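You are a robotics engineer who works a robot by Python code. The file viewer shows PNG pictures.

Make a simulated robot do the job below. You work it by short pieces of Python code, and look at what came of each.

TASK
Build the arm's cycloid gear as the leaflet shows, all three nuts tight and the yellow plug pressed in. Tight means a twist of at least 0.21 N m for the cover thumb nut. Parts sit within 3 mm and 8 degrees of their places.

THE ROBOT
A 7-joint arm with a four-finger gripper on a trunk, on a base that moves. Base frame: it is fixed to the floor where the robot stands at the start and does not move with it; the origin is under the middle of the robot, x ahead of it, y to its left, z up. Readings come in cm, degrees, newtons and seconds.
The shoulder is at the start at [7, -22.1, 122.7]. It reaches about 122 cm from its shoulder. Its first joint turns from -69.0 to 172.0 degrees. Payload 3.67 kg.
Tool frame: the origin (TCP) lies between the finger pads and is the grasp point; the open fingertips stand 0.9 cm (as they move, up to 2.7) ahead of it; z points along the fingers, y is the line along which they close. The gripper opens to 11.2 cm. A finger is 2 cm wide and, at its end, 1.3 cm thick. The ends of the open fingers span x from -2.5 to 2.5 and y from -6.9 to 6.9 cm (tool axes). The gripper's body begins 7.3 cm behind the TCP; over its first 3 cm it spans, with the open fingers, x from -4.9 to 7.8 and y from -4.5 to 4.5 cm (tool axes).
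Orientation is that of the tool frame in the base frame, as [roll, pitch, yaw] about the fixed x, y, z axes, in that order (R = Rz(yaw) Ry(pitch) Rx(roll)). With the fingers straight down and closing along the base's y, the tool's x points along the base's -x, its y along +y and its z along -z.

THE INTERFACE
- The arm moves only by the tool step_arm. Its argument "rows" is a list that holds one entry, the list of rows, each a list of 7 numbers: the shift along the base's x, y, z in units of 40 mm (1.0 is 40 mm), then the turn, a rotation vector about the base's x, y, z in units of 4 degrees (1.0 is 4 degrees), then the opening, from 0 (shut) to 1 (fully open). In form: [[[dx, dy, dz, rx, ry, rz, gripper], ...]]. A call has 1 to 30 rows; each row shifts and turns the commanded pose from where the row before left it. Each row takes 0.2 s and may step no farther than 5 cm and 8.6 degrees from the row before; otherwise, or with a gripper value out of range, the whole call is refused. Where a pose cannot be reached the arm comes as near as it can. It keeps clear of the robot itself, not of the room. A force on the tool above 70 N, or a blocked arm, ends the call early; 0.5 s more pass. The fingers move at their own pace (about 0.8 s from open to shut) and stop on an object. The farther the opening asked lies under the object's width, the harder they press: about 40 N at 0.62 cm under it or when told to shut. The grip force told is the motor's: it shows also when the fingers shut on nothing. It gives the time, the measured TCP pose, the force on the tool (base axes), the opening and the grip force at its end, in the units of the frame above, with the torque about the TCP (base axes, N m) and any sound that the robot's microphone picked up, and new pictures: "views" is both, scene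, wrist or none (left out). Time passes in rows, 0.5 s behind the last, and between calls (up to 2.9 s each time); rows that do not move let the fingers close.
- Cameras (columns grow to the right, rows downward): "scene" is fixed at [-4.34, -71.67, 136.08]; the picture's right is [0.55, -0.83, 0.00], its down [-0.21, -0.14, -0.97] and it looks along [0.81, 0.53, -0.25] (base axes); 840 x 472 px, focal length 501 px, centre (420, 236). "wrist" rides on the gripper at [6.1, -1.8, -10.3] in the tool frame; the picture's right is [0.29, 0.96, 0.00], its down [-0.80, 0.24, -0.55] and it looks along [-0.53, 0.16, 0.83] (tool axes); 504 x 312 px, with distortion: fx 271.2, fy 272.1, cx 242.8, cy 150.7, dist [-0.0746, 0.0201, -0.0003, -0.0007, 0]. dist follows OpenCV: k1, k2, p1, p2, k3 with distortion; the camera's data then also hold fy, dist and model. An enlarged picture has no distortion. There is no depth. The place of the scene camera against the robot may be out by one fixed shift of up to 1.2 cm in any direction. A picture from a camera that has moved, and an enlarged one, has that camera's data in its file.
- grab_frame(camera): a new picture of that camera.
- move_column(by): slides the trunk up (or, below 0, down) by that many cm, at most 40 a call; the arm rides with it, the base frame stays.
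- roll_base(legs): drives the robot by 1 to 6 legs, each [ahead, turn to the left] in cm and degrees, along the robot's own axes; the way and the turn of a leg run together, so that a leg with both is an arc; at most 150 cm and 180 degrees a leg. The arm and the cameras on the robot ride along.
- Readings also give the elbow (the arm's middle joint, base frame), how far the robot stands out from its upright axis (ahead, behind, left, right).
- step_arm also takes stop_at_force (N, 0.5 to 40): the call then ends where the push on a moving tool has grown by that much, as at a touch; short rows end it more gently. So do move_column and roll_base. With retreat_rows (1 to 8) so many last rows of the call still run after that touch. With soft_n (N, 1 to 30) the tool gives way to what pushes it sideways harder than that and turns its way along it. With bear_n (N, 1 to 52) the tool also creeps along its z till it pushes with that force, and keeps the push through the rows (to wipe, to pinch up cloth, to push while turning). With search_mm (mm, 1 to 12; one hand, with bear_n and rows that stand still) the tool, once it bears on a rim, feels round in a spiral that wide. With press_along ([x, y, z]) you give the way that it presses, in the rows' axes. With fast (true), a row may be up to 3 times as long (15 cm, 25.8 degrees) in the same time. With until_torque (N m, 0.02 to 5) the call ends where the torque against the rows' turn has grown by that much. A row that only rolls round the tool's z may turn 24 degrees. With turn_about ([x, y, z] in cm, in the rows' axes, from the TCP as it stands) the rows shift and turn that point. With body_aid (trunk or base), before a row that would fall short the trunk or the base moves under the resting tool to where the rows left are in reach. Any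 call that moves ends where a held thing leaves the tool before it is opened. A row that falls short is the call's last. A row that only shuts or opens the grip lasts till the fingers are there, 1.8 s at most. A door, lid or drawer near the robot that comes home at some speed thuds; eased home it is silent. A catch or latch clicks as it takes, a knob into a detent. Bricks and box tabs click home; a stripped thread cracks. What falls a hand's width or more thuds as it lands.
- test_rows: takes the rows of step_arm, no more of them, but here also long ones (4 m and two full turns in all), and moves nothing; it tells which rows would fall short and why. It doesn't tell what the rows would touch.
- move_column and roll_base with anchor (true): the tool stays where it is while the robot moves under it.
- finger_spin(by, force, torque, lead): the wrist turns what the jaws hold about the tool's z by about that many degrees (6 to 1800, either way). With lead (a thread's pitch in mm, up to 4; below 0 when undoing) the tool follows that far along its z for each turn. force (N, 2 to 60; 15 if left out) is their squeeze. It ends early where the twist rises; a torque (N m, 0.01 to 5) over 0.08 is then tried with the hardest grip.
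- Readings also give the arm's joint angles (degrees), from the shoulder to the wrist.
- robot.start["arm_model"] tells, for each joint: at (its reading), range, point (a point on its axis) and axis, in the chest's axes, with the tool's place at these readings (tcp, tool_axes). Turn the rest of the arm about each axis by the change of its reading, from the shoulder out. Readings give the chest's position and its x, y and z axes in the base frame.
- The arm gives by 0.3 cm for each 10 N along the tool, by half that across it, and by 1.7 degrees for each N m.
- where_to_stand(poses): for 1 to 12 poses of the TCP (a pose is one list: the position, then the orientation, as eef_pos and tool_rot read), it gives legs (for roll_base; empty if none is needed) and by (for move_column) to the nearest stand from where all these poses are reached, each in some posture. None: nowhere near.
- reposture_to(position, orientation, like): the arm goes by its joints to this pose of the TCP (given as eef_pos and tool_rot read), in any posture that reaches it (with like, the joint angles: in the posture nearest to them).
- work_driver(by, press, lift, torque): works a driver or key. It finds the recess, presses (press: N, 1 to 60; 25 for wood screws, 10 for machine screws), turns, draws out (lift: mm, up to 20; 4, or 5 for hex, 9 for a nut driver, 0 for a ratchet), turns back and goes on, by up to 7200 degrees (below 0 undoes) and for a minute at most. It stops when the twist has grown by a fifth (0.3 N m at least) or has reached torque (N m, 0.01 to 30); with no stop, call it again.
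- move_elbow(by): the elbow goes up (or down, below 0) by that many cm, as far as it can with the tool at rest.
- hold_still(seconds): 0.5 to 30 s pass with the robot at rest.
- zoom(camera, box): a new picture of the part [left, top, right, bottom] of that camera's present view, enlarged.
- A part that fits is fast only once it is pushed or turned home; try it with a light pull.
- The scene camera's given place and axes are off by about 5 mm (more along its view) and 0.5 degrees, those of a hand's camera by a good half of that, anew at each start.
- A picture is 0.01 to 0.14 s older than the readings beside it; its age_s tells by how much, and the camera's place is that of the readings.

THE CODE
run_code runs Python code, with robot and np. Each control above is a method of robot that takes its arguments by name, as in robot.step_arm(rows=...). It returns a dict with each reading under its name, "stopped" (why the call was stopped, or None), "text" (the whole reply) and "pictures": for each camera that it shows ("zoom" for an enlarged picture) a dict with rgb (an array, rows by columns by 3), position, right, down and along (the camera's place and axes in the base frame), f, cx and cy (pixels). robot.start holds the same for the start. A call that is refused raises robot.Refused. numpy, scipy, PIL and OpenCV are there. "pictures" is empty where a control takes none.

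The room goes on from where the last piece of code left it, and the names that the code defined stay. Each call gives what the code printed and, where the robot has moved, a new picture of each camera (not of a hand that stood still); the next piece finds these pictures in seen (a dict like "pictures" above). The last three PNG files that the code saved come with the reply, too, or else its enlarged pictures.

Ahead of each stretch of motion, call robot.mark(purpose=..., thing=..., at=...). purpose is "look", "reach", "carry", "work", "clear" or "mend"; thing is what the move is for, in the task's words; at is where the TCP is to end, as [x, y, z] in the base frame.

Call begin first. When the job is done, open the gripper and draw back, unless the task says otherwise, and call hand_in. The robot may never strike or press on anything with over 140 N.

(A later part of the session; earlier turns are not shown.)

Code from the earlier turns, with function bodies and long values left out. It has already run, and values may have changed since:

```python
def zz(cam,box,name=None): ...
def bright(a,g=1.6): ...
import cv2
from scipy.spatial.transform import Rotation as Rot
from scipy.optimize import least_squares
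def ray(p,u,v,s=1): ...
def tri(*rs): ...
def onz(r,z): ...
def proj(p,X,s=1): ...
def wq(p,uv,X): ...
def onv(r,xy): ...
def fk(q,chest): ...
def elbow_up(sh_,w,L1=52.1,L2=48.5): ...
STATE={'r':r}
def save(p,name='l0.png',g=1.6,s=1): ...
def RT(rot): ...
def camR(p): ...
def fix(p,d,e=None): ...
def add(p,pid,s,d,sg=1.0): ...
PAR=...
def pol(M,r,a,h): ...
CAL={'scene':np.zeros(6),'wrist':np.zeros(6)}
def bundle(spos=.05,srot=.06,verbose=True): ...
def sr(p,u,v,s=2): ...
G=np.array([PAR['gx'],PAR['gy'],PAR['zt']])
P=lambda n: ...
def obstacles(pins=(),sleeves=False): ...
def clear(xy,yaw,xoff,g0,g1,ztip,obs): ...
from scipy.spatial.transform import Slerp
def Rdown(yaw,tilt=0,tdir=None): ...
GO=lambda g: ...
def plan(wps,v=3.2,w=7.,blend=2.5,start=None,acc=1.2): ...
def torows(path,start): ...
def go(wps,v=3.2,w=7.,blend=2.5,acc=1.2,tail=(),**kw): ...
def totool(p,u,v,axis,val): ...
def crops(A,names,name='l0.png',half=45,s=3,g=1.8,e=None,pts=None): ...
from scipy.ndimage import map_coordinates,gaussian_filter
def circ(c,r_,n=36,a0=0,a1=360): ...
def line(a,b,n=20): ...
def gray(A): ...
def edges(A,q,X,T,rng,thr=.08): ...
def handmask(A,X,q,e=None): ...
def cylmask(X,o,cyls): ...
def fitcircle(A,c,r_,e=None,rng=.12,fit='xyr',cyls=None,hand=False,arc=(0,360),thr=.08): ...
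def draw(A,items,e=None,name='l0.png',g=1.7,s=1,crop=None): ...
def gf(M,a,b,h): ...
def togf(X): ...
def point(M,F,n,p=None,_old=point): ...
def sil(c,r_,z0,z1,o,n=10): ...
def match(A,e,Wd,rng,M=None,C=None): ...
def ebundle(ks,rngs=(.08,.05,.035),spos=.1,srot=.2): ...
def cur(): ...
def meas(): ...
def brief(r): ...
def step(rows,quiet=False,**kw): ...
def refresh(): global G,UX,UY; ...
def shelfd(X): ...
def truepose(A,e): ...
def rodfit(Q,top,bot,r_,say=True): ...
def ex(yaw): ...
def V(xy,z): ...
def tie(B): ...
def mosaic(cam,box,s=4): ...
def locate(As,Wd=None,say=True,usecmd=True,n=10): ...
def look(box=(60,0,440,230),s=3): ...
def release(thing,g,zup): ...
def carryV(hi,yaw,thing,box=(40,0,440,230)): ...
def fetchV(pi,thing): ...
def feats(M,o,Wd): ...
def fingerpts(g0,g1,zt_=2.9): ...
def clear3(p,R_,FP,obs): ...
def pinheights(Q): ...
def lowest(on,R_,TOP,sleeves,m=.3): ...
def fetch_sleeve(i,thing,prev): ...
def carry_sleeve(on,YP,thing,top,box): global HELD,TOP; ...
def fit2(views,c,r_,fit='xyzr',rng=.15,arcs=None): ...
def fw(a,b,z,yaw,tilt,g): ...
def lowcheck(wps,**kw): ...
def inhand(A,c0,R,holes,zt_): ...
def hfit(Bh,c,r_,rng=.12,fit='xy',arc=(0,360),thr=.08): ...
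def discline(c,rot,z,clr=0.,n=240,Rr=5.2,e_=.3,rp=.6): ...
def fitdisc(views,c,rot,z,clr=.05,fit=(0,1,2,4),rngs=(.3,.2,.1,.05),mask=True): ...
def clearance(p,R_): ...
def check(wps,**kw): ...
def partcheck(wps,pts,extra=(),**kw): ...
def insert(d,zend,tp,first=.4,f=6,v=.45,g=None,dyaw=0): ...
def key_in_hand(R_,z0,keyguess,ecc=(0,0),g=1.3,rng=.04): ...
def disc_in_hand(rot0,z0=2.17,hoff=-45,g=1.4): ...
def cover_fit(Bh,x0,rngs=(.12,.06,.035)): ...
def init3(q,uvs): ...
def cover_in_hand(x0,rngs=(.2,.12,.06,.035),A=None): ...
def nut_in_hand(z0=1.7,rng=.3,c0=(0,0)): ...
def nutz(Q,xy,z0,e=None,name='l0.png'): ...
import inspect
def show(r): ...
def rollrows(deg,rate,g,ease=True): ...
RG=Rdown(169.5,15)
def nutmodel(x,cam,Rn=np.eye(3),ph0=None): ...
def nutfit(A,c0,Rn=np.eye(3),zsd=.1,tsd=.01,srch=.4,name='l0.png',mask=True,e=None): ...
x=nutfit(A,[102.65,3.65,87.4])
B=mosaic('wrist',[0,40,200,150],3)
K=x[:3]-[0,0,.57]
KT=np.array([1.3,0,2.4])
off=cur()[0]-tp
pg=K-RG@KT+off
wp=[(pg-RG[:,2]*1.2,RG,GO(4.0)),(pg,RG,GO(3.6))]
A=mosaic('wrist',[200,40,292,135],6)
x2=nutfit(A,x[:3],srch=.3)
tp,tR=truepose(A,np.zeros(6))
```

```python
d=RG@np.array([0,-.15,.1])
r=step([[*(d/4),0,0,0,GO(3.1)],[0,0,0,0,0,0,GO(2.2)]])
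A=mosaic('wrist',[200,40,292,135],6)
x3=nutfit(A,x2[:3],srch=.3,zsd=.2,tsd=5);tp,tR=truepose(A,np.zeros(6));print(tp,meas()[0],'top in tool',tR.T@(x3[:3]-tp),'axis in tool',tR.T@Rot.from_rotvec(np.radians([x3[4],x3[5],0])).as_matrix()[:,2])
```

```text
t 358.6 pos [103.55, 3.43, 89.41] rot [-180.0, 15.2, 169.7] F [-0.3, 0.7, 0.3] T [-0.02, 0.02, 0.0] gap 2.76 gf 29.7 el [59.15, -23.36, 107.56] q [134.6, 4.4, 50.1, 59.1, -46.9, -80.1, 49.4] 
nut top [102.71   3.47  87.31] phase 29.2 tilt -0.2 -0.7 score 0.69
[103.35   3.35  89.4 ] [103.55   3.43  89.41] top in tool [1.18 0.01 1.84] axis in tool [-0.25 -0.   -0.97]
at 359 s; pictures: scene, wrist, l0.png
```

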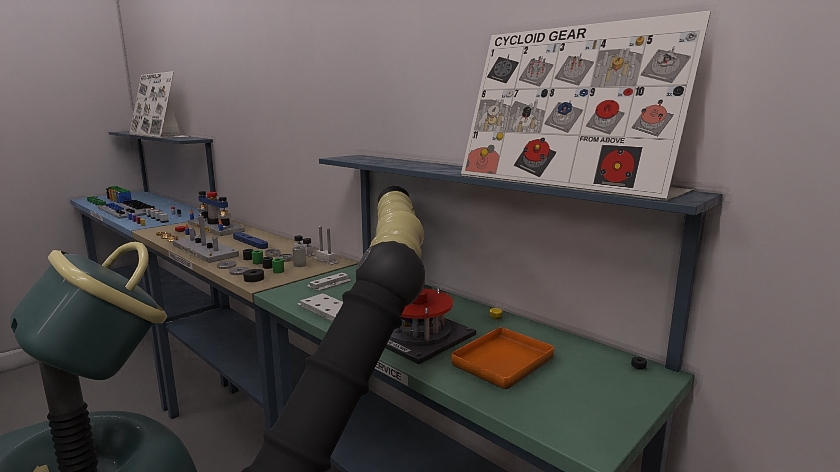

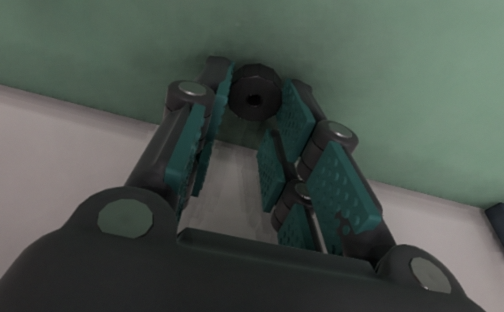

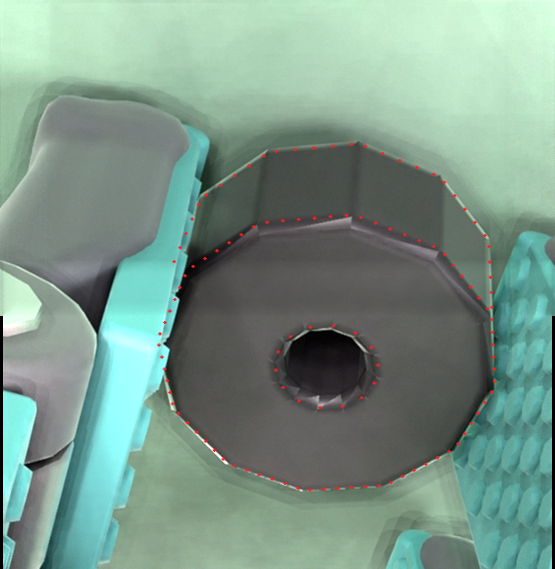

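```python
NT=tR.T@(x3[:3]-tp);print(NT)
def Rz(a): return Rot.from_euler('z',a,degrees=True).as_matrix()
sB=P('sB');RS=Rz(60)@RG
def npose(top,R_): return np.array(top,float)-R_@NT
c,Rc=cur();g=STATE['g']
ph=npose(V(sB,98.5),RS)
wp=[(c+[-.5,.1,2.0],Rdown(169.5,17.5),g),fw(14.3,21.,92.6,169.5,28,g),(npose(V(gf(PAR,9.5,10,0),99),Rz(20)@Rdown(169.5,24)),Rz(20)@Rdown(169.5,24),g),(ph,RS,g)]
check(wp,v=3.0,w=7.5);lowcheck(wp,v=3.0,w=7.5);print(ph)
```

```text
[1.18 0.01 1.84]
rows 16 clearance wrist/body/wall [1.03 1.84 1.32] every row is in reach
(20.7 22.6 86.5|1.3) (20.0 22.4 88.0|1.7) (17.6 21.8 89.3|1.0) (15.4 21.1 90.7|2.6) (13.9 19.5 92.1|3.6) (13.0 17.1 93.5|3.4) (12.3 14.7 95.0|3.5) (11.5 12.3 96.4|2.9) (10.7 10.1 97.3|2.0) (10.1 8.4 97.4|1.8) (9.5 6.7 97.3|1.9) (8.8 5.0 97.2|2.0) (8.2 3.4 97.2|1.8) (7.8 2.1 97.2|1.4) (7.5 1.4 97.1|1.2) (7.4 1.2 97.1|1.1) 
[ 86.5  -15.85 100.59]
at 359 s; pictures: scene, wrist
```

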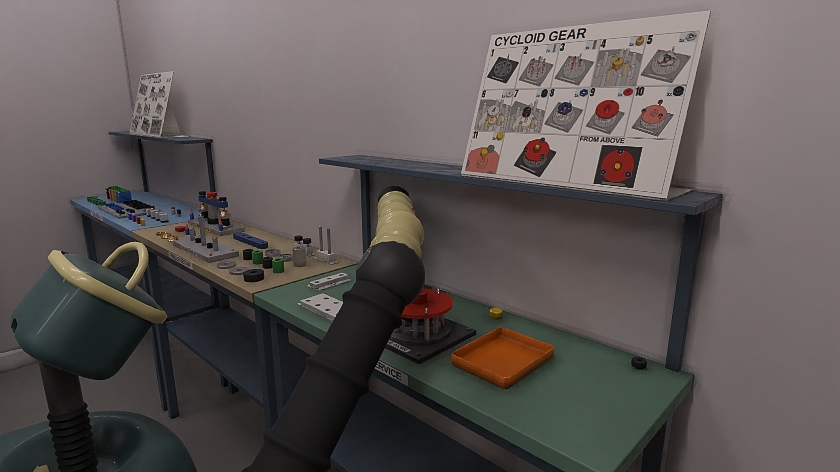

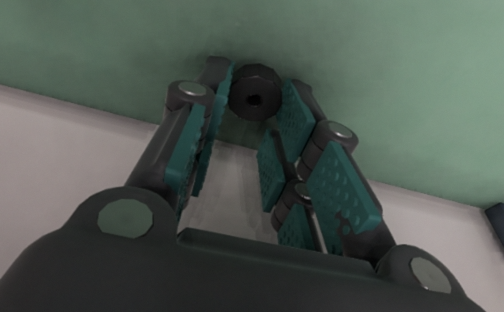

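```python
robot.mark(purpose='carry',thing='cover thumb nut 2',at=[float(v_) for v_ in npose(V(sB,95.85),RS)])
r=go(wp,v=3.0,w=7.5)
A=mosaic('wrist',[200,20,292,135],6);tp,tR=truepose(A,np.zeros(6))
x4=nutfit(A,tp+tR@NT,srch=.12,zsd=.05,tsd=5);print(tp,meas()[0],cur()[0],'top in tool',tR.T@(x4[:3]-tp),'axis in tool',tR.T@Rot.from_rotvec(np.radians([x4[4],x4[5],0])).as_matrix()[:,2])
draw(A,[circ(sB,.27,16)[0],circ(V(sB,93.93),.3,16)[0]],g=2,name='l0.png')
Q=mosaic('scene',[400,250,470,320],6);draw(Q,[circ(sB,.27,16)[0],circ(x4[:3],1.4,24)[0]],g=2.2,name='l1.png',s=2)
```

```text
t 362.1 pos [86.62, -15.9, 100.59] rot [180.0, 15.2, -130.6] F [-0.4, -0.8, -0.3] T [0.01, 0.01, -0.02] gap 2.76 gf 29.5 el [46.91, -49.33, 108.27] q [144.8, 34.8, 63.2, 83.0, -46.5, -88.7, -6.7] 
nut top [ 86.24 -16.56  98.52] phase 28.2 tilt -0.2 0.2 score 0.65
[ 86.69 -16.   100.51] [ 86.62 -15.9  100.59] [ 86.5  -15.85 100.59] top in tool [ 1.22 -0.02  1.73] axis in tool [-0.27 -0.   -0.96]
at 362 s; pictures: scene, wrist, l0.png, l1.png
```

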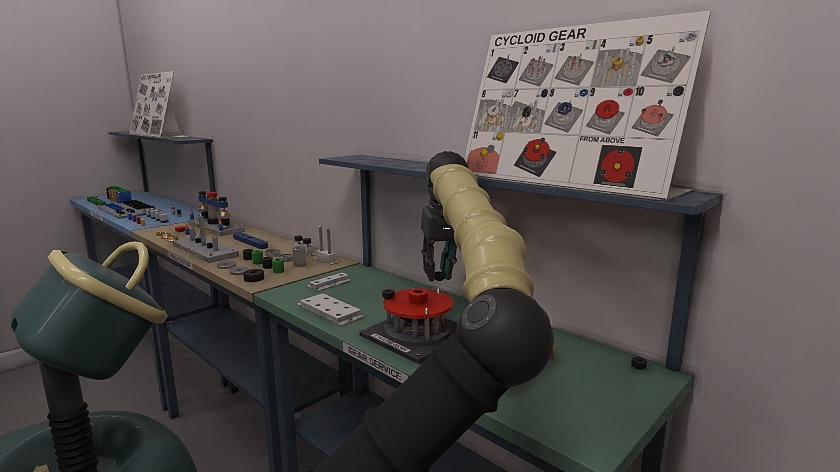

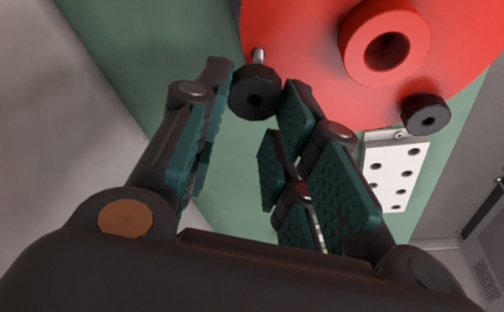

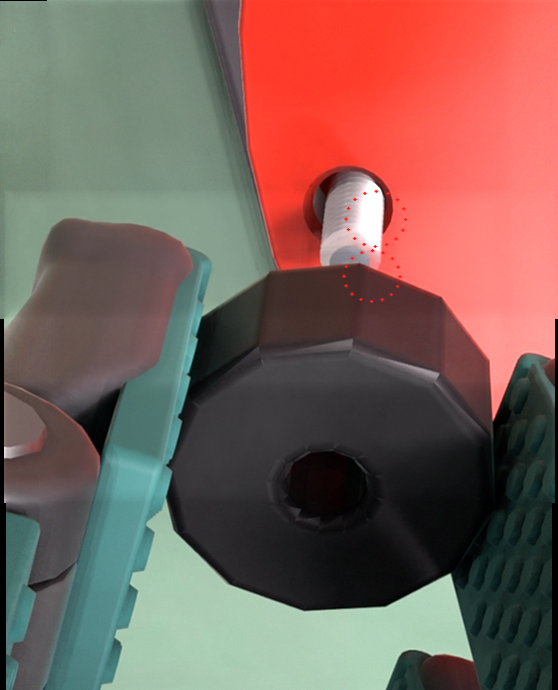

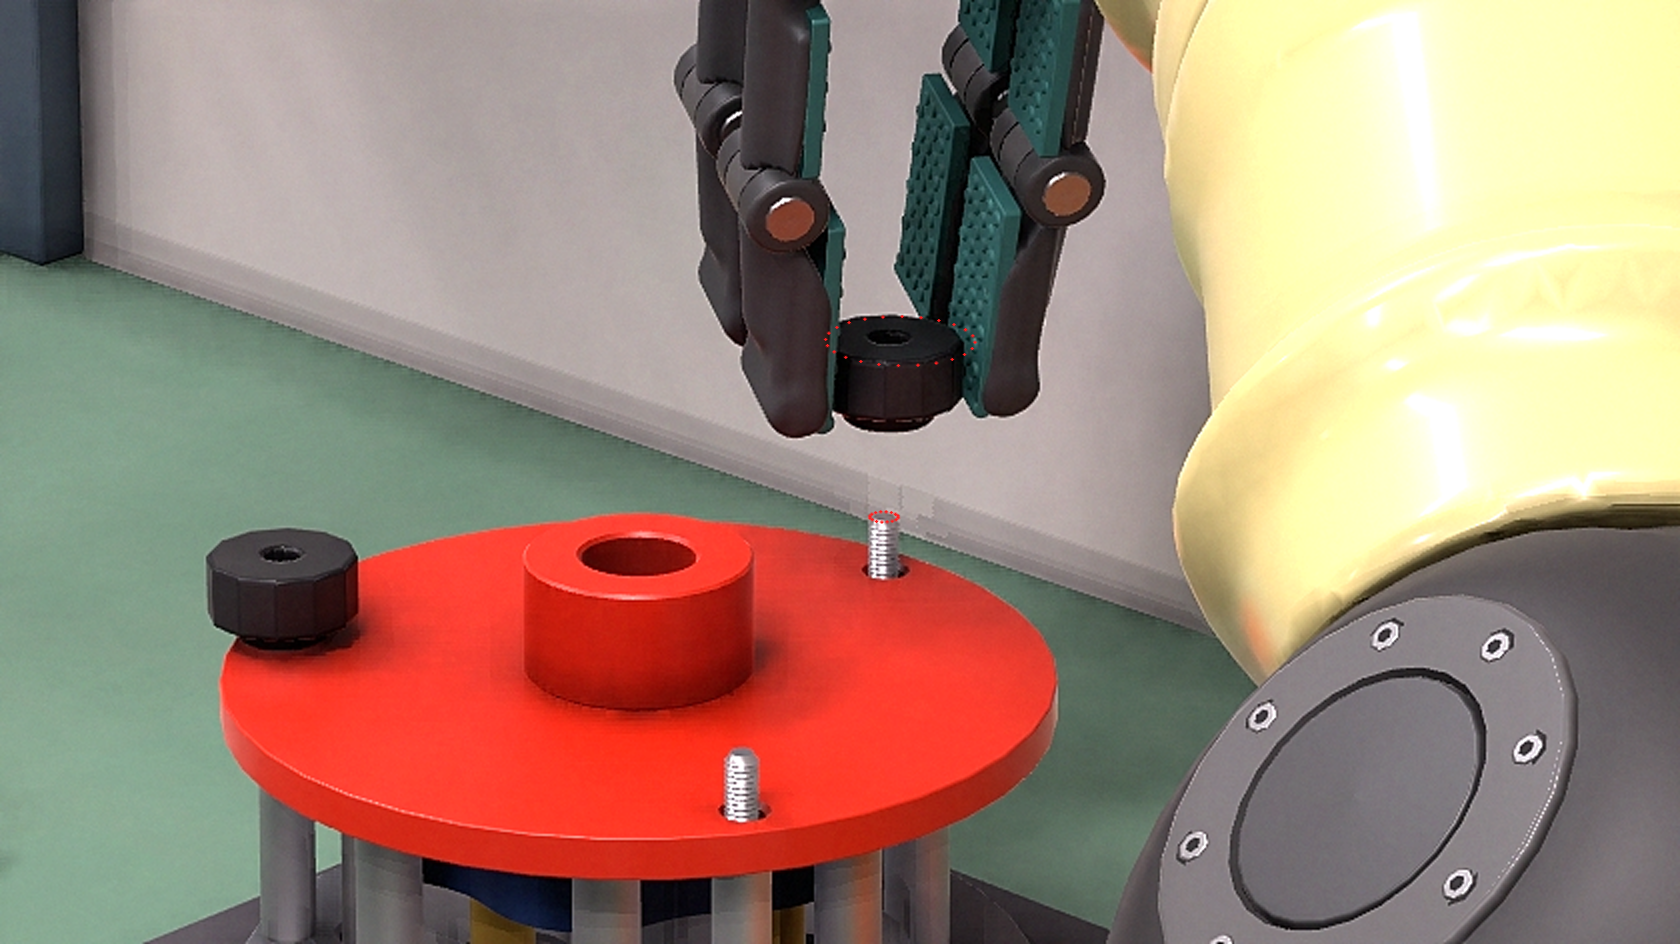

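```python
q=fix(A,CAL['wrist']);qs=fix(Q,CAL['scene'])
print('stud (wrist)',onz(ray(q,351,259),95.02),onz(ray(q,352,203),93.93))
print('nut hole (wrist) at z',[onz(ray(q,326,487),z) for z in(98.45,98.55,98.65)])
rs=ray(qs,889/2,337/2);rw=ray(q,326,487)
n_s=onv(rs,V(sB,98.5)) if False else None
d=rs[1] if isinstance(rs,tuple) else None
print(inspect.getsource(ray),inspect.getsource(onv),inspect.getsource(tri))
def scene_off(q_,u,v,X):
    o,d=ray(q_,u,v);h=np.array([*(X-o)[:2],0]);t=h@h/(d@h);Y=o+t*d;rt=np.array([h[1],-h[0],0])/np.linalg.norm(h);return round((Y-X)@rt,3),round(Y[2],3),rt
print('nut (scene)',scene_off(qs,889/2,337/2,sB),'stud',scene_off(qs,884/2,517/2,sB))
```

```text
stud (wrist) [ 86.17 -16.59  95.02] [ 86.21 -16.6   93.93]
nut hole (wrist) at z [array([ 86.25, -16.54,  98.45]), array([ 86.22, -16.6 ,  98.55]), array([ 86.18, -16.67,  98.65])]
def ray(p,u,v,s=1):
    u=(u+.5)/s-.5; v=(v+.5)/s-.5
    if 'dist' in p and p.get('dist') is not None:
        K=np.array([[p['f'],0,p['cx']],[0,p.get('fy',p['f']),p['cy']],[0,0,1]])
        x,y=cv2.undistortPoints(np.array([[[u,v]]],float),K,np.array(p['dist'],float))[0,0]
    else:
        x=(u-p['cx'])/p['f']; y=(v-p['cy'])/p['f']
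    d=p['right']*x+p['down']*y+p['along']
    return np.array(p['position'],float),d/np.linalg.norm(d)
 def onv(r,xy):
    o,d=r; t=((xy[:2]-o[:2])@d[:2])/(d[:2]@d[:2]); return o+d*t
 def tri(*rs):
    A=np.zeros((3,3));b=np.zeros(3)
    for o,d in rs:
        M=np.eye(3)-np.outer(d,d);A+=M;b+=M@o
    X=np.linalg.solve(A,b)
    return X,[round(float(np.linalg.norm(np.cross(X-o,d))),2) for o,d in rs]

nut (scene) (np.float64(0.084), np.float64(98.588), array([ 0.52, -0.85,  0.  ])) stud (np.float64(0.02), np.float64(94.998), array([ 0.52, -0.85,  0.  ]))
at 362 s; pictures: none, as the robot has not moved
```

```python
c,Rc=cur();d=np.array([-.04,.03,0])
r=go([(c+d-[0,0,1.5],Rc,None),(c+d-[0,0,2.85],Rc,None)],v=.42,acc=.45,blend=.2,stop_at_force=5)
Q=mosaic('scene',[405,255,470,310],6);print(nutz(Q,sB[:2],95.85));print(cur()[0])
```

```text
t 364.1 pos [86.61, -15.8, 98.53] rot [179.9, 15.0, -130.7] F [0.4, -0.3, -0.4] T [0.04, -0.01, -0.04] gap 2.76 gf 30.0 el [47.05, -49.81, 107.97] q [144.6, 35.6, 62.1, 85.4, -46.9, -86.6, -6.2] STOP stopped in row 8: the force on the tool changed by as much as was asked; the commanded pose now lies on the row's line, as far along as the tool got
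   > stopped in row 8: the force on the tool changed by as much as was asked; the commanded pose now lies on the row's line, as far along as the tool got
(95.923, 11.7, 0.15)
[ 86.61 -15.8   98.53]
at 364 s; pictures: scene, wrist, l0.png
```

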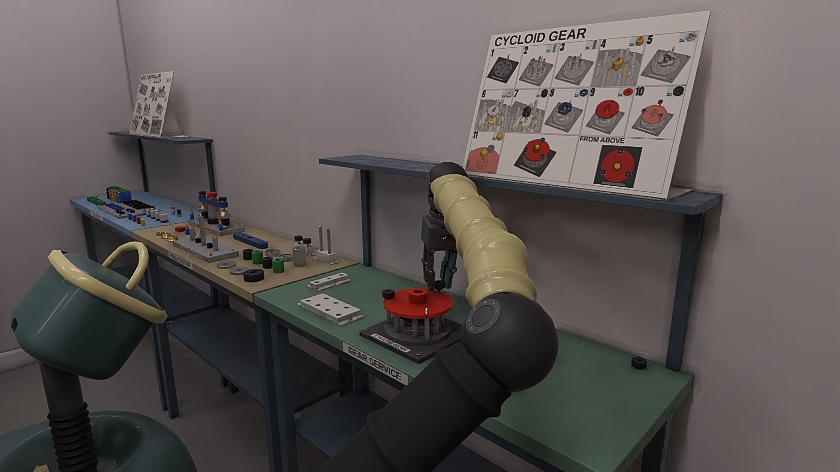

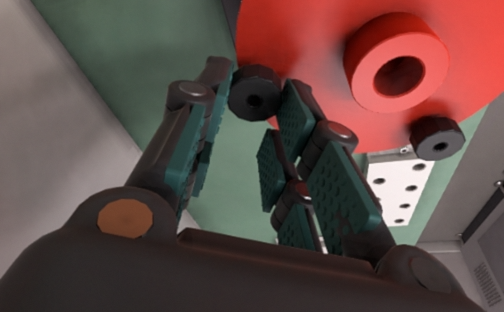

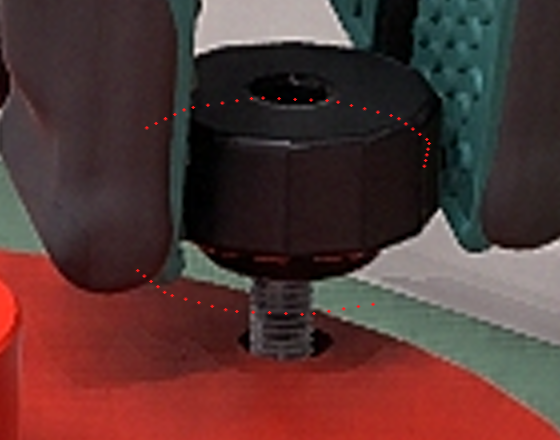

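```python
A=mosaic('wrist',[200,50,292,135],6);tp,tR=truepose(A,np.zeros(6))
x4=nutfit(A,tp+tR@NT,srch=.2,zsd=.1,tsd=5,name='l0.png');print(tp,meas()[0],'top in tool',tR.T@(x4[:3]-tp),'axis in tool',tR.T@Rot.from_rotvec(np.radians([x4[4],x4[5],0])).as_matrix()[:,2])
B=mosaic('wrist',[330,0,490,180],4);tpB,tRB=truepose(B,np.zeros(6));print(tpB,Rot.from_matrix(tRB).as_euler('xyz',degrees=True),Rot.from_matrix(tR).as_euler('xyz',degrees=True))
x1=nutfit(B,V(P('sL'),95.55),srch=.4,zsd=.1,name='l1.png');print('nut1 err',x1[:3]-V(P('sL'),95.55))
qs=fix(Q,CAL['scene']);u0,v0=proj(qs,V(sB,95.35))[0]
print(scene_off(qs,u0-70+289/4,v0-50+88/4,sB),scene_off(qs,u0-70+281/4,v0-50+320/4,sB))
```

```text
nut top [ 86.23 -16.53  96.27] phase 29.8 tilt 0.4 -1.1 score 0.65
[ 86.66 -16.    98.28] [ 86.61 -15.8   98.53] top in tool [ 1.19 -0.    1.76] axis in tool [-0.25  0.01 -0.97]
[ 86.66 -16.    98.28] [-179.74   15.39 -130.54] [-179.74   15.39 -130.54]
nut top [77.41 -8.8  95.24] phase 2.6 tilt -0.0 -0.0 score 0.58
nut1 err [ 0.18  0.01 -0.31]
(np.float64(0.075), np.float64(96.467), array([ 0.52, -0.85,  0.  ])) (np.float64(0.019), np.float64(94.148), array([ 0.52, -0.85,  0.  ]))
at 364 s; pictures: l0.png, l1.png
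```

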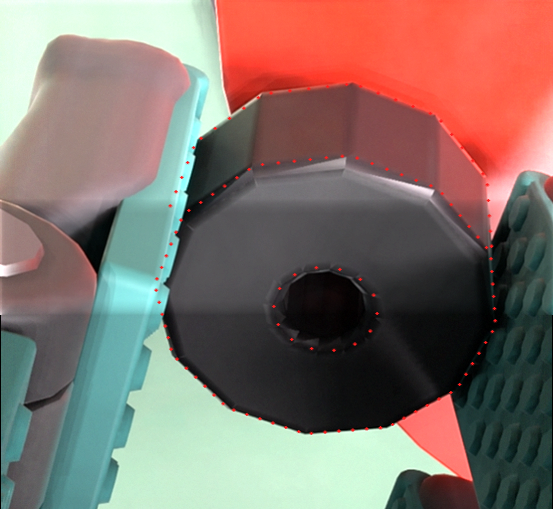

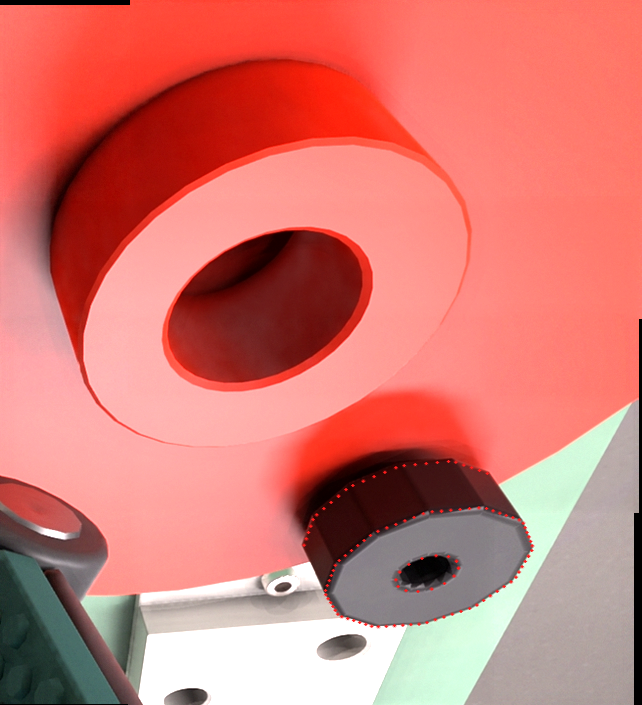

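```python
c,Rc=cur();d=np.array([.03,.06,0])
r=step([[*(d/4),0,0,0,STATE['g']]]+[[0,0,-.15/4,0,0,0,STATE['g']]]*5,stop_at_force=8)
Q=mosaic('scene',[405,255,470,310],6);print(nutz(Q,sB[:2],95.85));print(cur()[0])
```

```text
t 365.6 pos [86.63, -15.73, 97.78] rot [179.8, 15.1, -130.7] F [-1.9, 4.1, 1.9] T [0.03, 0.1, -0.07] gap 2.74 gf 23.9 el [46.98, -50.04, 107.74] q [144.5, 35.9, 61.8, 86.1, -47.0, -85.9, -6.0] 
(95.828, 27.3, 0.53)
[ 86.64 -15.74  97.78]
at 366 s; pictures: scene, wrist, l0.png
```

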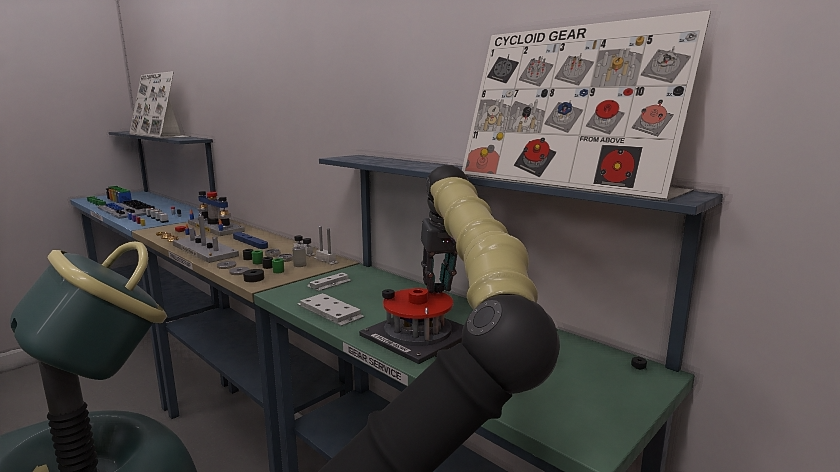

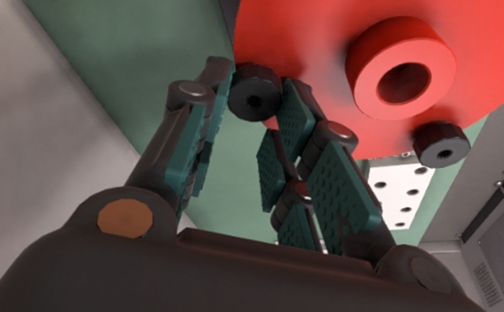

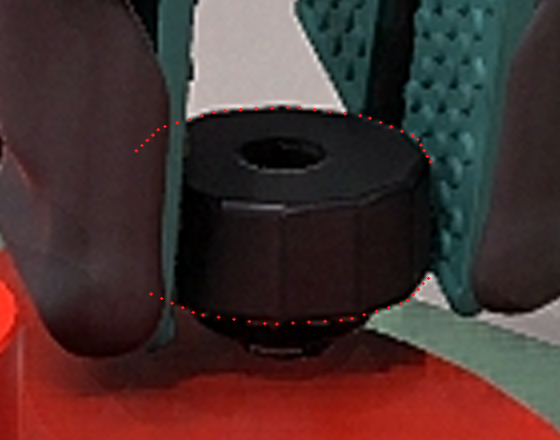

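```python
def conerows(ctr,deg,rate,g,dz=0,shift=(0,0,0),start=None):
    p,R_=start or cur();n=1
    while True:
        s=np.array([min(rate,rate*.45*(i+1),rate*.45*(n-i)) for i in range(n)],float)
        if s.sum()>=abs(deg): break
        n+=1
    a=np.cumsum(s)*deg/s.sum();path=[]
    for i,t in enumerate(a):
        path.append((ctr+Rz(-t)@(p-ctr)+[0,0,dz*t/deg]+np.array(shift)*min(1,(i+1)/2),Rz(-t)@R_,g))
    print('min clearance',np.min([clearance(x_[0],x_[1]) for x_ in path],0))
    return torows(path,(p,R_))
NT=np.array([1.19,0,1.8]);c,Rc=cur();ctr=c+Rc@NT;g=GO(2.42)
rows=conerows(ctr,122,8.2,g,dz=-.07,shift=(-.03,.06,-.03));print(len(rows),robot.test_rows(rows=[rows])['text'])
robot.mark(purpose='work',thing='cover thumb nut 2',at=[86.2,-16.9,97.7])
r=step(rows,until_torque=0.3,stop_at_force=18)
Q=mosaic('scene',[405,255,470,310],6);print(nutz(Q,sB[:2],95.8));print(cur()[0])
```

```text
min clearance [ 0.86  5.14 11.4 ]
17 every row is in reach
t 369.6 pos [86.3, -16.95, 97.74] rot [-179.8, 15.2, 107.5] F [-2.8, -3.7, 4.3] T [-0.02, 0.08, 0.01] gap 2.74 gf 16.3 el [41.66, -33.08, 118.95] q [158.2, 14.2, 32.2, 82.0, -37.9, -89.5, 101.6] 
(95.784, 5.3, 0.2)
[ 86.36 -16.85  97.68]
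at 370 s; pictures: scene, wrist, l0.png
```

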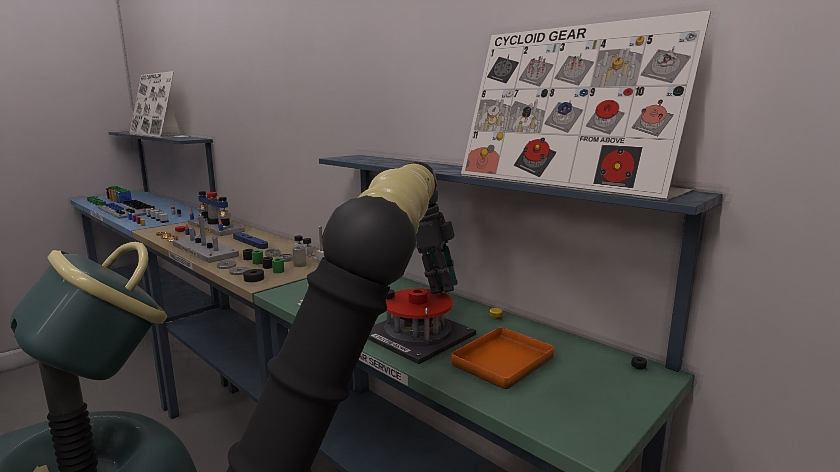

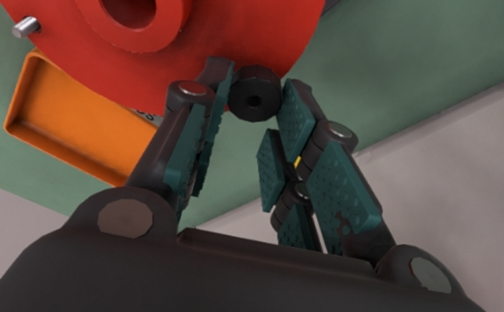

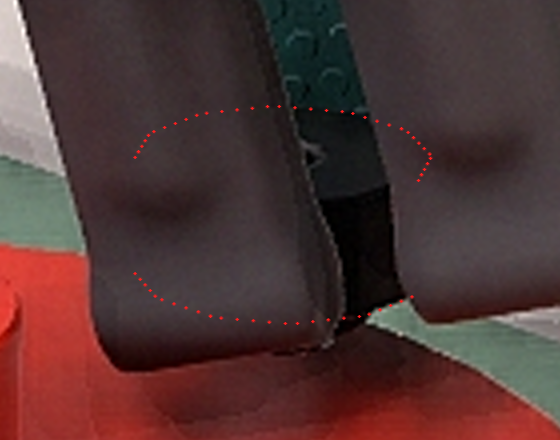

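```python
AM=robot.start['arm_model'];AP=np.array(AM['point']);AX=np.array(AM['axis']);AQ=np.array(AM['at']);RNG=np.array(AM['range'])
def fk(qd,chest=None):
    chest=np.array(STATE['r']['chest position']) if chest is None else chest
    R_=np.eye(3);t=np.zeros(3);ps=[];ax=[]
    for i in range(7):
        a=R_@AX[i];p_=R_@AP[i]+t;ps.append(p_);ax.append(a)
        Ri=Rot.from_rotvec(a*np.radians(qd[i]-AQ[i])).as_matrix();R_=Ri@R_;t=Ri@(t-p_)+p_
    return R_@np.array(AM['tcp'])+t+chest,R_@np.array(AM['tool_axes']).T,np.array(ps)+chest,np.array(ax)
def simik(q0,poses,W=np.ones(7)):
    q_=np.array(q0,float);out=[]
    for p_,R_ in poses:
        for it in range(4):
            t,Rt,ps,ax=fk(q_);e=np.r_[(p_-t)/100,Rot.from_matrix(R_@Rt.T).as_rotvec()]
            J=np.r_[np.cross(ax,(t-ps)/100).T,ax.T]
            q_+=np.degrees(W*np.linalg.lstsq(J*W,e,rcond=None)[0])
        out.append((q_.copy(),fk(q_)[2][3]))
    return out
q0=[169.6,4.6,20.5,90.8,-7.7,-81.9,172.7];t,Rt,ps,ax=fk(q0);print(t,ps[3],Rot.from_matrix(Rt).as_euler('xyz',degrees=True))
o=simik(q0,[(np.array([77.25,-8.82,97.3]),Rdown(y)) for y in np.arange(28,400,7.)])
for y,(q_,el) in list(zip(np.arange(28,400,7.),o))[::4]: print(y,q_.round(0),el.round(0))
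```

```text
[77.4  -8.49 97.26] [ 32.69 -25.02 123.27] [-179.64    0.78   28.03]
28.0 [170.   5.  20.  91.  -8. -81. 173.] [ 32. -25. 123.]
56.0 [168.  11.  27.  91. -15. -82. 151.] [ 34. -30. 122.]
84.0 [164.  16.  35.  91. -22. -84. 130.] [ 36. -34. 121.]
112.0 [161.  20.  42.  91. -28. -87. 107.] [ 39. -38. 119.]
140.0 [157.  24.  49.  91. -33. -90.  84.] [ 41. -41. 116.]
168.0 [153.  27.  55.  91. -37. -93.  60.] [ 44. -43. 114.]
196.0 [148.  29.  62.  91. -41. -96.  36.] [ 46. -45. 112.]
224.0 [144.  31.  68.  92. -45. -99.  11.] [ 48. -46. 110.]
252.0 [ 140.   32.   74.   92.  -48. -101.  -14.] [ 50. -47. 108.]
280.0 [ 136.   33.   80.   92.  -51. -104.  -40.] [ 52. -47. 105.]
308.0 [ 133.   33.   85.   92.  -53. -107.  -66.] [ 54. -48. 103.]
336.0 [ 129.   33.   90.   92.  -55. -110.  -92.] [ 55. -48. 101.]
364.0 [ 125.   33.   95.   92.  -58. -112. -118.] [ 57. -48.  99.]
392.0 [ 122.   33.  100.   92.  -60. -115. -144.] [ 58. -47.  98.]
at 370 s; pictures: none, as the robot has not moved
```

```python
c,Rc=cur();Kc=c+Rc@NT-[0,0,.55];print(Kc)
Kc=Kc+np.array([-.04,-.055,.05])  # relieve the load that the stroke left
KT0=Rc.T@(Kc-c);g=GO(3.5)
def kpose(K,kt,R_): return K-R_@kt
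Ra=Rdown(165,5.5);sl=Slerp([0,1],Rot.from_matrix([Rc,Ra]));KT1=np.array([0,0,2.27])
fr=np.cumsum([.5,1,1,1,1,1,1,1]);fr/=fr[-1]
path=[(kpose(Kc,KT0+(KT1-KT0)*f,sl(f).as_matrix()),sl(f).as_matrix(),g) for f in fr]
def fingercheck(path):
    for p_,R_,g_ in path:
        h=g_*5.59;X=np.array([[x_,s*y_,z_] for x_ in(-2.5,2.5) for s in(-1,1) for y_,z_ in((h,2.9),(h+1.3,2.8),(h+1.3,1.))])@R_.T+p_
        print('(low %.2f hub %.2f sh %.2f)'%(X[:,2].min()-93.93,np.hypot(*(X[X[:,2]<96.4][:,:2]-G[:2]).T).min()-2.05,clearance(p_,R_)[0]),end=' ')
    print()
fingercheck(path)
rows=torows(path,(c,Rc));print(np.round([np.linalg.norm(w_[3:6])*4 for w_ in rows],1))
STATE['cmd']=path[-1][:2];rb=rollrows(-165,23,g);STATE['cmd']=(c,Rc)
print(robot.test_rows(rows=[rows+rb])['text'])
fingercheck([(path[-1][0],Rdown(y,5.5),g) for y in range(165,345,15)])
o=simik(STATE['r']['joint angles'],[p_[:2] for p_ in path]+[(path[-1][0],Rdown(y,5.5)) for y in np.linspace(165,330,20)]);print(o[-1])
```

```text
[ 86.16 -16.2   95.08]
(low 0.28 hub 1.32 sh 0.98) (low 0.25 hub 1.31 sh 1.16) (low 0.24 hub 1.38 sh 1.29) (low 0.23 hub 1.51 sh 1.35) (low 0.25 hub 1.72 sh 1.34) (low 0.27 hub 2.00 sh 1.25) (low 0.31 hub 2.29 sh 1.09) (low 0.32 hub 2.38 sh 0.84) 
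[3.9 7.8 7.8 7.8 7.8 7.8 7.8 7.8]
every row is in reach
(low 0.32 hub 2.38 sh 0.84) (low 0.31 hub 2.22 sh 0.84) (low 0.29 hub 1.50 sh 0.84) (low 0.29 hub 0.83 sh 0.84) (low 0.30 hub 0.67 sh 0.84) (low 0.32 hub 1.13 sh 0.84) (low 0.37 hub 1.97 sh 0.84) (low 0.34 hub 1.72 sh 0.84) (low 0.31 hub 0.96 sh 0.84) (low 0.29 hub 0.65 sh 0.84) (low 0.28 hub 0.97 sh 0.84) (low 0.29 hub 1.74 sh 0.84) 
(array([ 134.63,   34.64,   76.75,   83.86,  -59.85, -103.87, -101.15]), array([ 52.43, -48.76, 103.7 ]))
at 370 s; pictures: scene, wrist
```

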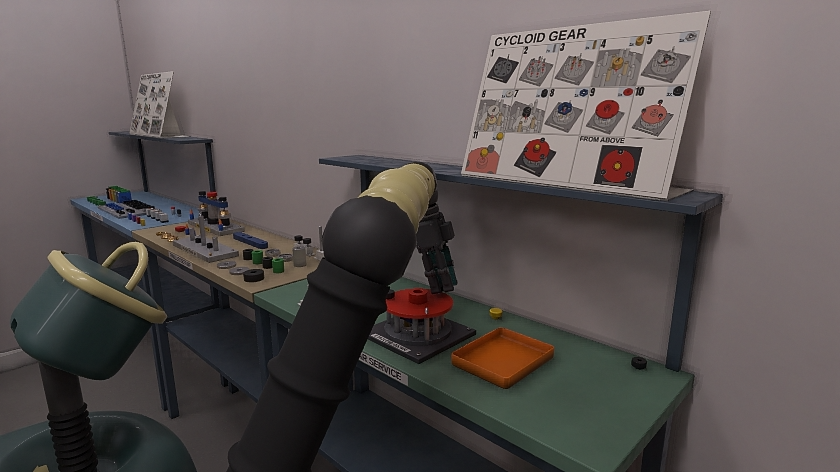

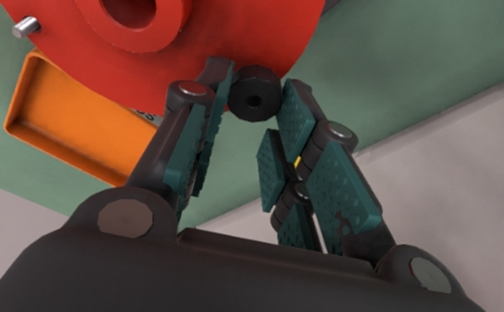

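```python
robot.mark(purpose='work',thing='cover thumb nut 2',at=[float(v_) for v_ in path[-1][0]])
r=step([[0,0,0,0,0,0,g]]+rows+rb)
def nutcheck(top,name='l0.png',srch=.4):
    A=mosaic('wrist',[195,60,295,165],6);tp,tR=truepose(A,np.zeros(6))
    x_=nutfit(A,top,srch=srch,zsd=.15,tsd=.01,name=name);kt=tR.T@(x_[:3]-[0,0,.55]-tp);print('knob in tool',kt,'in base',tR@(kt*[1,1,0]));return kt
kt=nutcheck(V(sB,95.7))
Q=mosaic('scene',[405,255,470,310],6);print(nutz(Q,sB[:2],95.8,name='l1.png'));print(cur()[0])
```

```text
t 374.4 pos [85.82, -16.13, 97.36] rot [-178.1, -5.0, -29.8] F [-0.4, 0.0, 0.4] T [0.01, 0.04, 0.02] gap 3.46 gf 0.0 el [51.45, -48.52, 105.03] q [137.1, 34.0, 72.7, 83.8, -57.5, -101.7, -102.9] 
nut top [ 86.33 -16.06  95.77] phase 2.1 tilt 0.0 0.0 score 0.84
knob in tool [-0.15 -0.05  2.1 ] in base [-0.1   0.12 -0.01]
(95.773, 6.3, 0.22)
[ 85.91 -16.21  97.39]
at 374 s; pictures: scene, wrist, l0.png, l1.png
```

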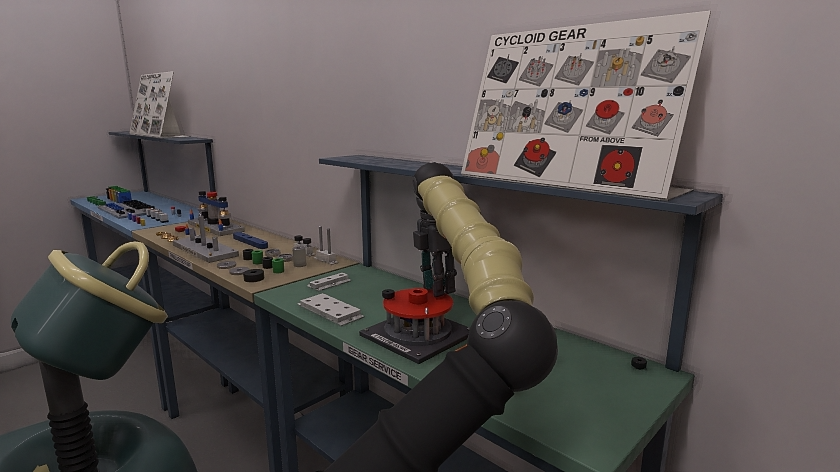

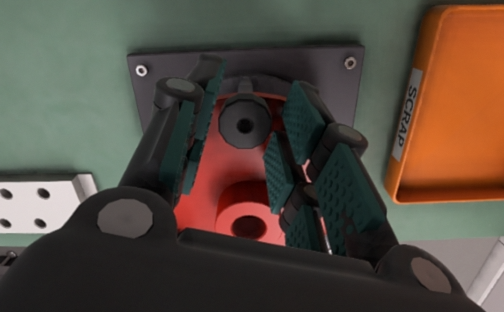

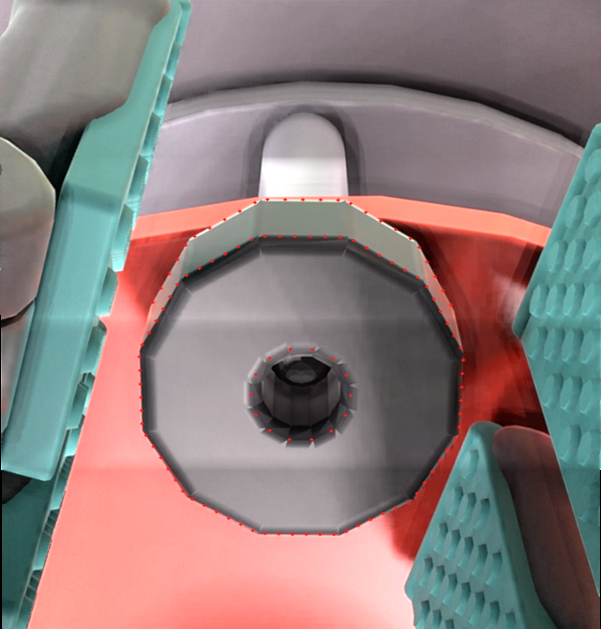

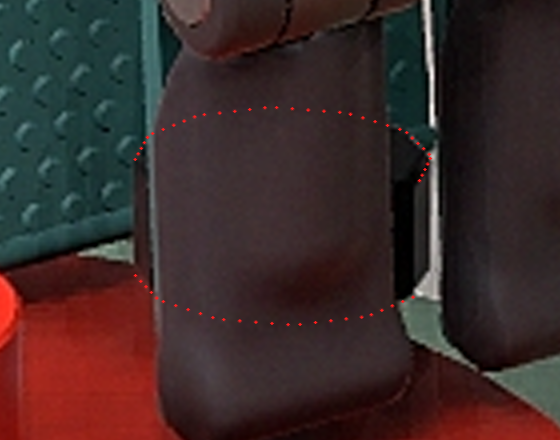

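```python
gl=GO(2.38)
r=step([[-.06/4,.07/4,0,0,0,0,GO(2.95)],[0,0,0,0,0,0,gl]]+rollrows(280,16,gl),until_torque=0.15)
Q=mosaic('scene',[405,255,470,310],6);print(nutz(Q,sB[:2],95.72,name='l1.png'));print(cur()[0])
kt=nutcheck(V(sB,95.7))
```

```text
t 379.4 pos [85.91, -16.33, 97.26] rot [175.3, -2.7, 50.2] F [1.0, -0.3, 0.9] T [-0.03, 0.03, 0.05] gap 2.6 gf 10.8 el [37.28, -26.81, 121.82] q [164.6, 6.5, 15.3, 84.0, -12.6, -77.9, 144.7] 
(95.72, 24.7, 0.45)
[ 85.85 -16.14  97.39]
nut top [ 86.11 -16.03  95.59] phase 20.1 tilt -0.0 -0.0 score 0.76
knob in tool [-0.06  0.    2.1 ] in base [-0.04 -0.05 -0.  ]
at 379 s; pictures: scene, wrist, l1.png, l0.png
```

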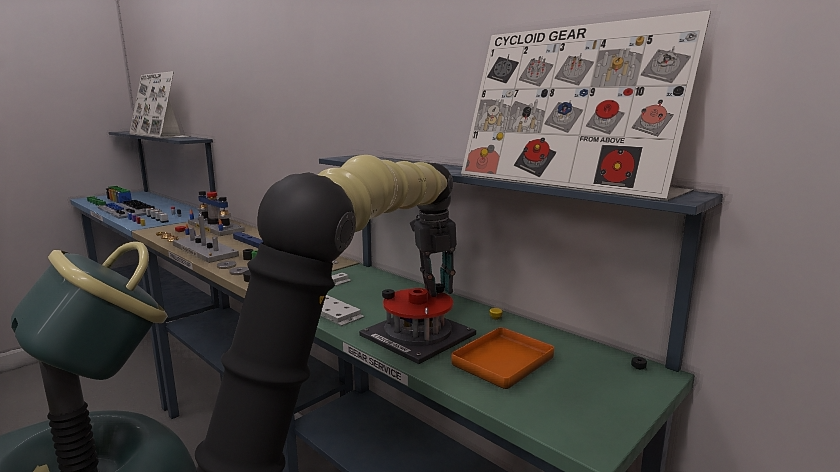

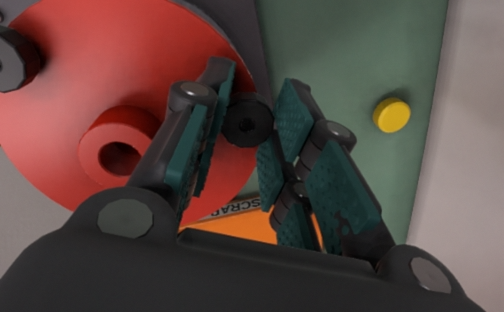

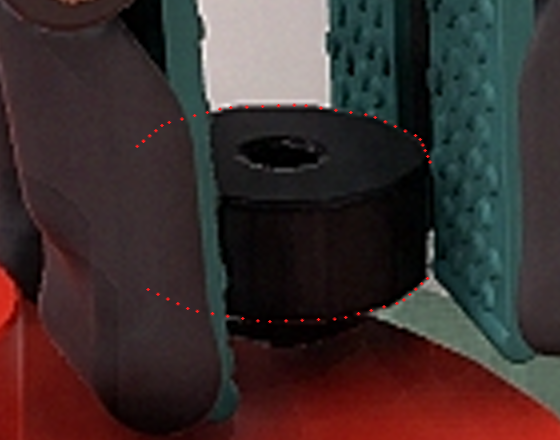

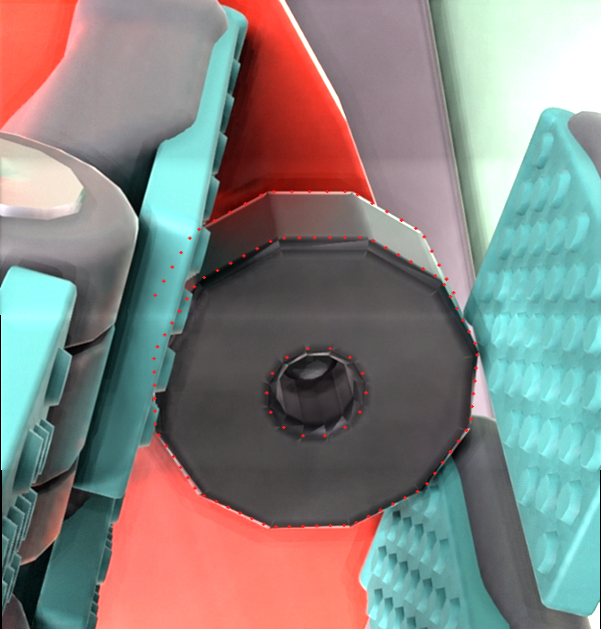

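```python
WP2=mosaic('wrist',[360,85,425,145],6);SP2=mosaic('scene',[480,298,512,326],6)
go_=GO(3.4)
for k_ in range(2):
    r=step([[0,0,0,0,0,0,go_]]+rollrows(-262,23.5,go_),quiet=True)
    r=step([[0,0,0,0,0,0,gl]]+rollrows(262,18,gl),until_torque=0.15)
    Q=mosaic('scene',[405,255,470,310],6);print(nutz(Q,sB[:2],95.65-.07*k_,name='l1.png'))
    if r['stopped']: break
kt=nutcheck(V(sB,95.55))
```

```text
t 386.9 pos [85.9, -16.25, 97.16] rot [175.4, -2.5, 50.0] F [-0.7, -3.1, 0.7] T [0.03, 0.12, 0.02] gap 2.61 gf 10.4 el [37.41, -27.43, 121.66] q [164.4, 6.8, 15.8, 83.9, -13.1, -78.2, 145.4] 
(95.647, 27.7, 0.46)
t 394.4 pos [85.97, -16.21, 97.34] rot [175.5, -2.6, 50.0] F [2.5, -1.0, -0.2] T [0.05, 0.09, 0.04] gap 2.61 gf 10.4 el [37.52, -28.05, 121.79] q [164.2, 7.6, 16.6, 83.9, -14.0, -78.3, 146.1] 
(95.578, 27.0, 0.44)
nut top [ 86.15 -16.06  95.37] phase 21.7 tilt 0.0 -0.0 score 0.74
knob in tool [-0.08  0.    2.34] in base [-0.05 -0.06 -0.  ]
at 394 s; pictures: scene, wrist, l1.png, l0.png
```

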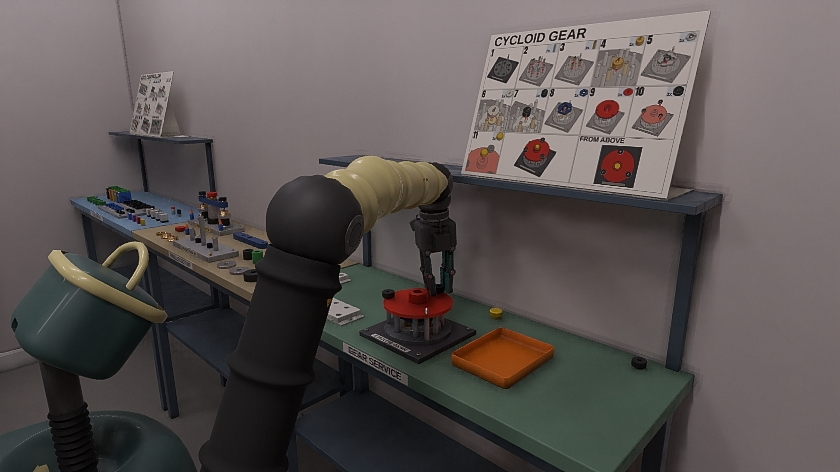

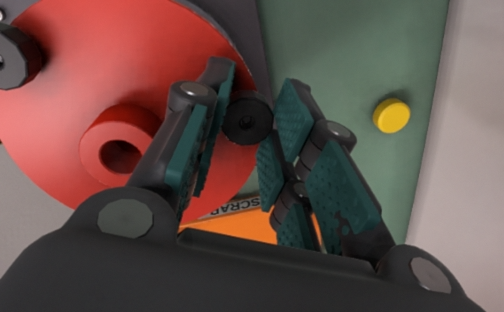

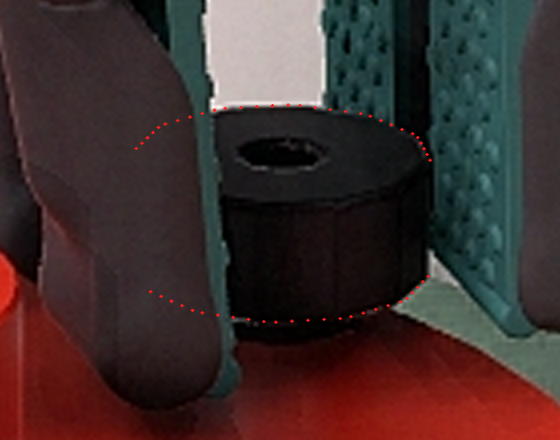

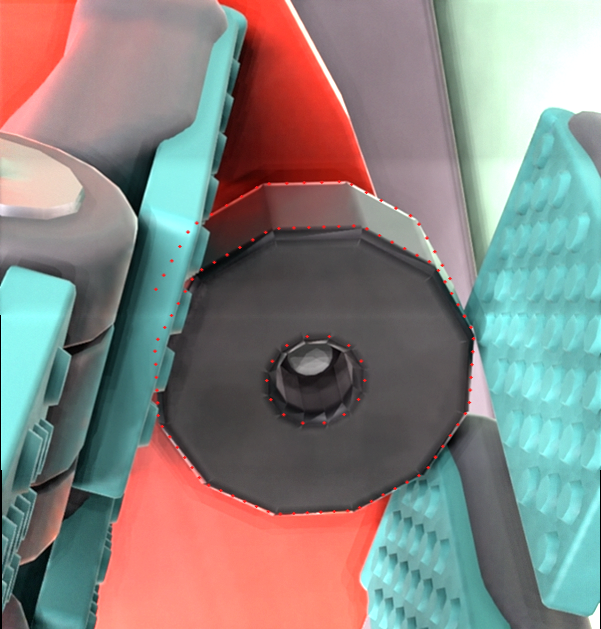

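```python
r=step([[0,0,0,0,0,0,go_]]+rollrows(-255,23.5,go_),quiet=True)
gm_=GO(2.3);z_=cur()[1][:,2]
rows=[[0,0,0,0,0,0,gm_]]+[[0,0,0,*(z_*a/4),gm_] for a in[8,16,18,18,18,18,16,12,8]+[5]*14]
r=step(rows,until_torque=0.12)
print(cur()[0],Rot.from_matrix(cur()[1]).as_euler('xyz',degrees=True))
```

```text
t 401.9 pos [85.94, -16.2, 97.38] rot [179.4, 5.6, 162.5] F [2.2, -2.6, 1.3] T [-0.04, -0.01, -0.07] gap 2.55 gf 12.3 el [43.1, -41.09, 115.35] q [154.4, 24.5, 42.9, 84.1, -38.7, -87.4, 52.4] STOP stopped in row 13: the torque grew by the amount asked; the commanded pose is now the measured one
   > stopped in row 13: the torque grew by the amount asked; the commanded pose is now the measured one
[ 85.94 -16.2   97.38] [179.4   5.6 162.5]
at 402 s; pictures: scene, wrist
```

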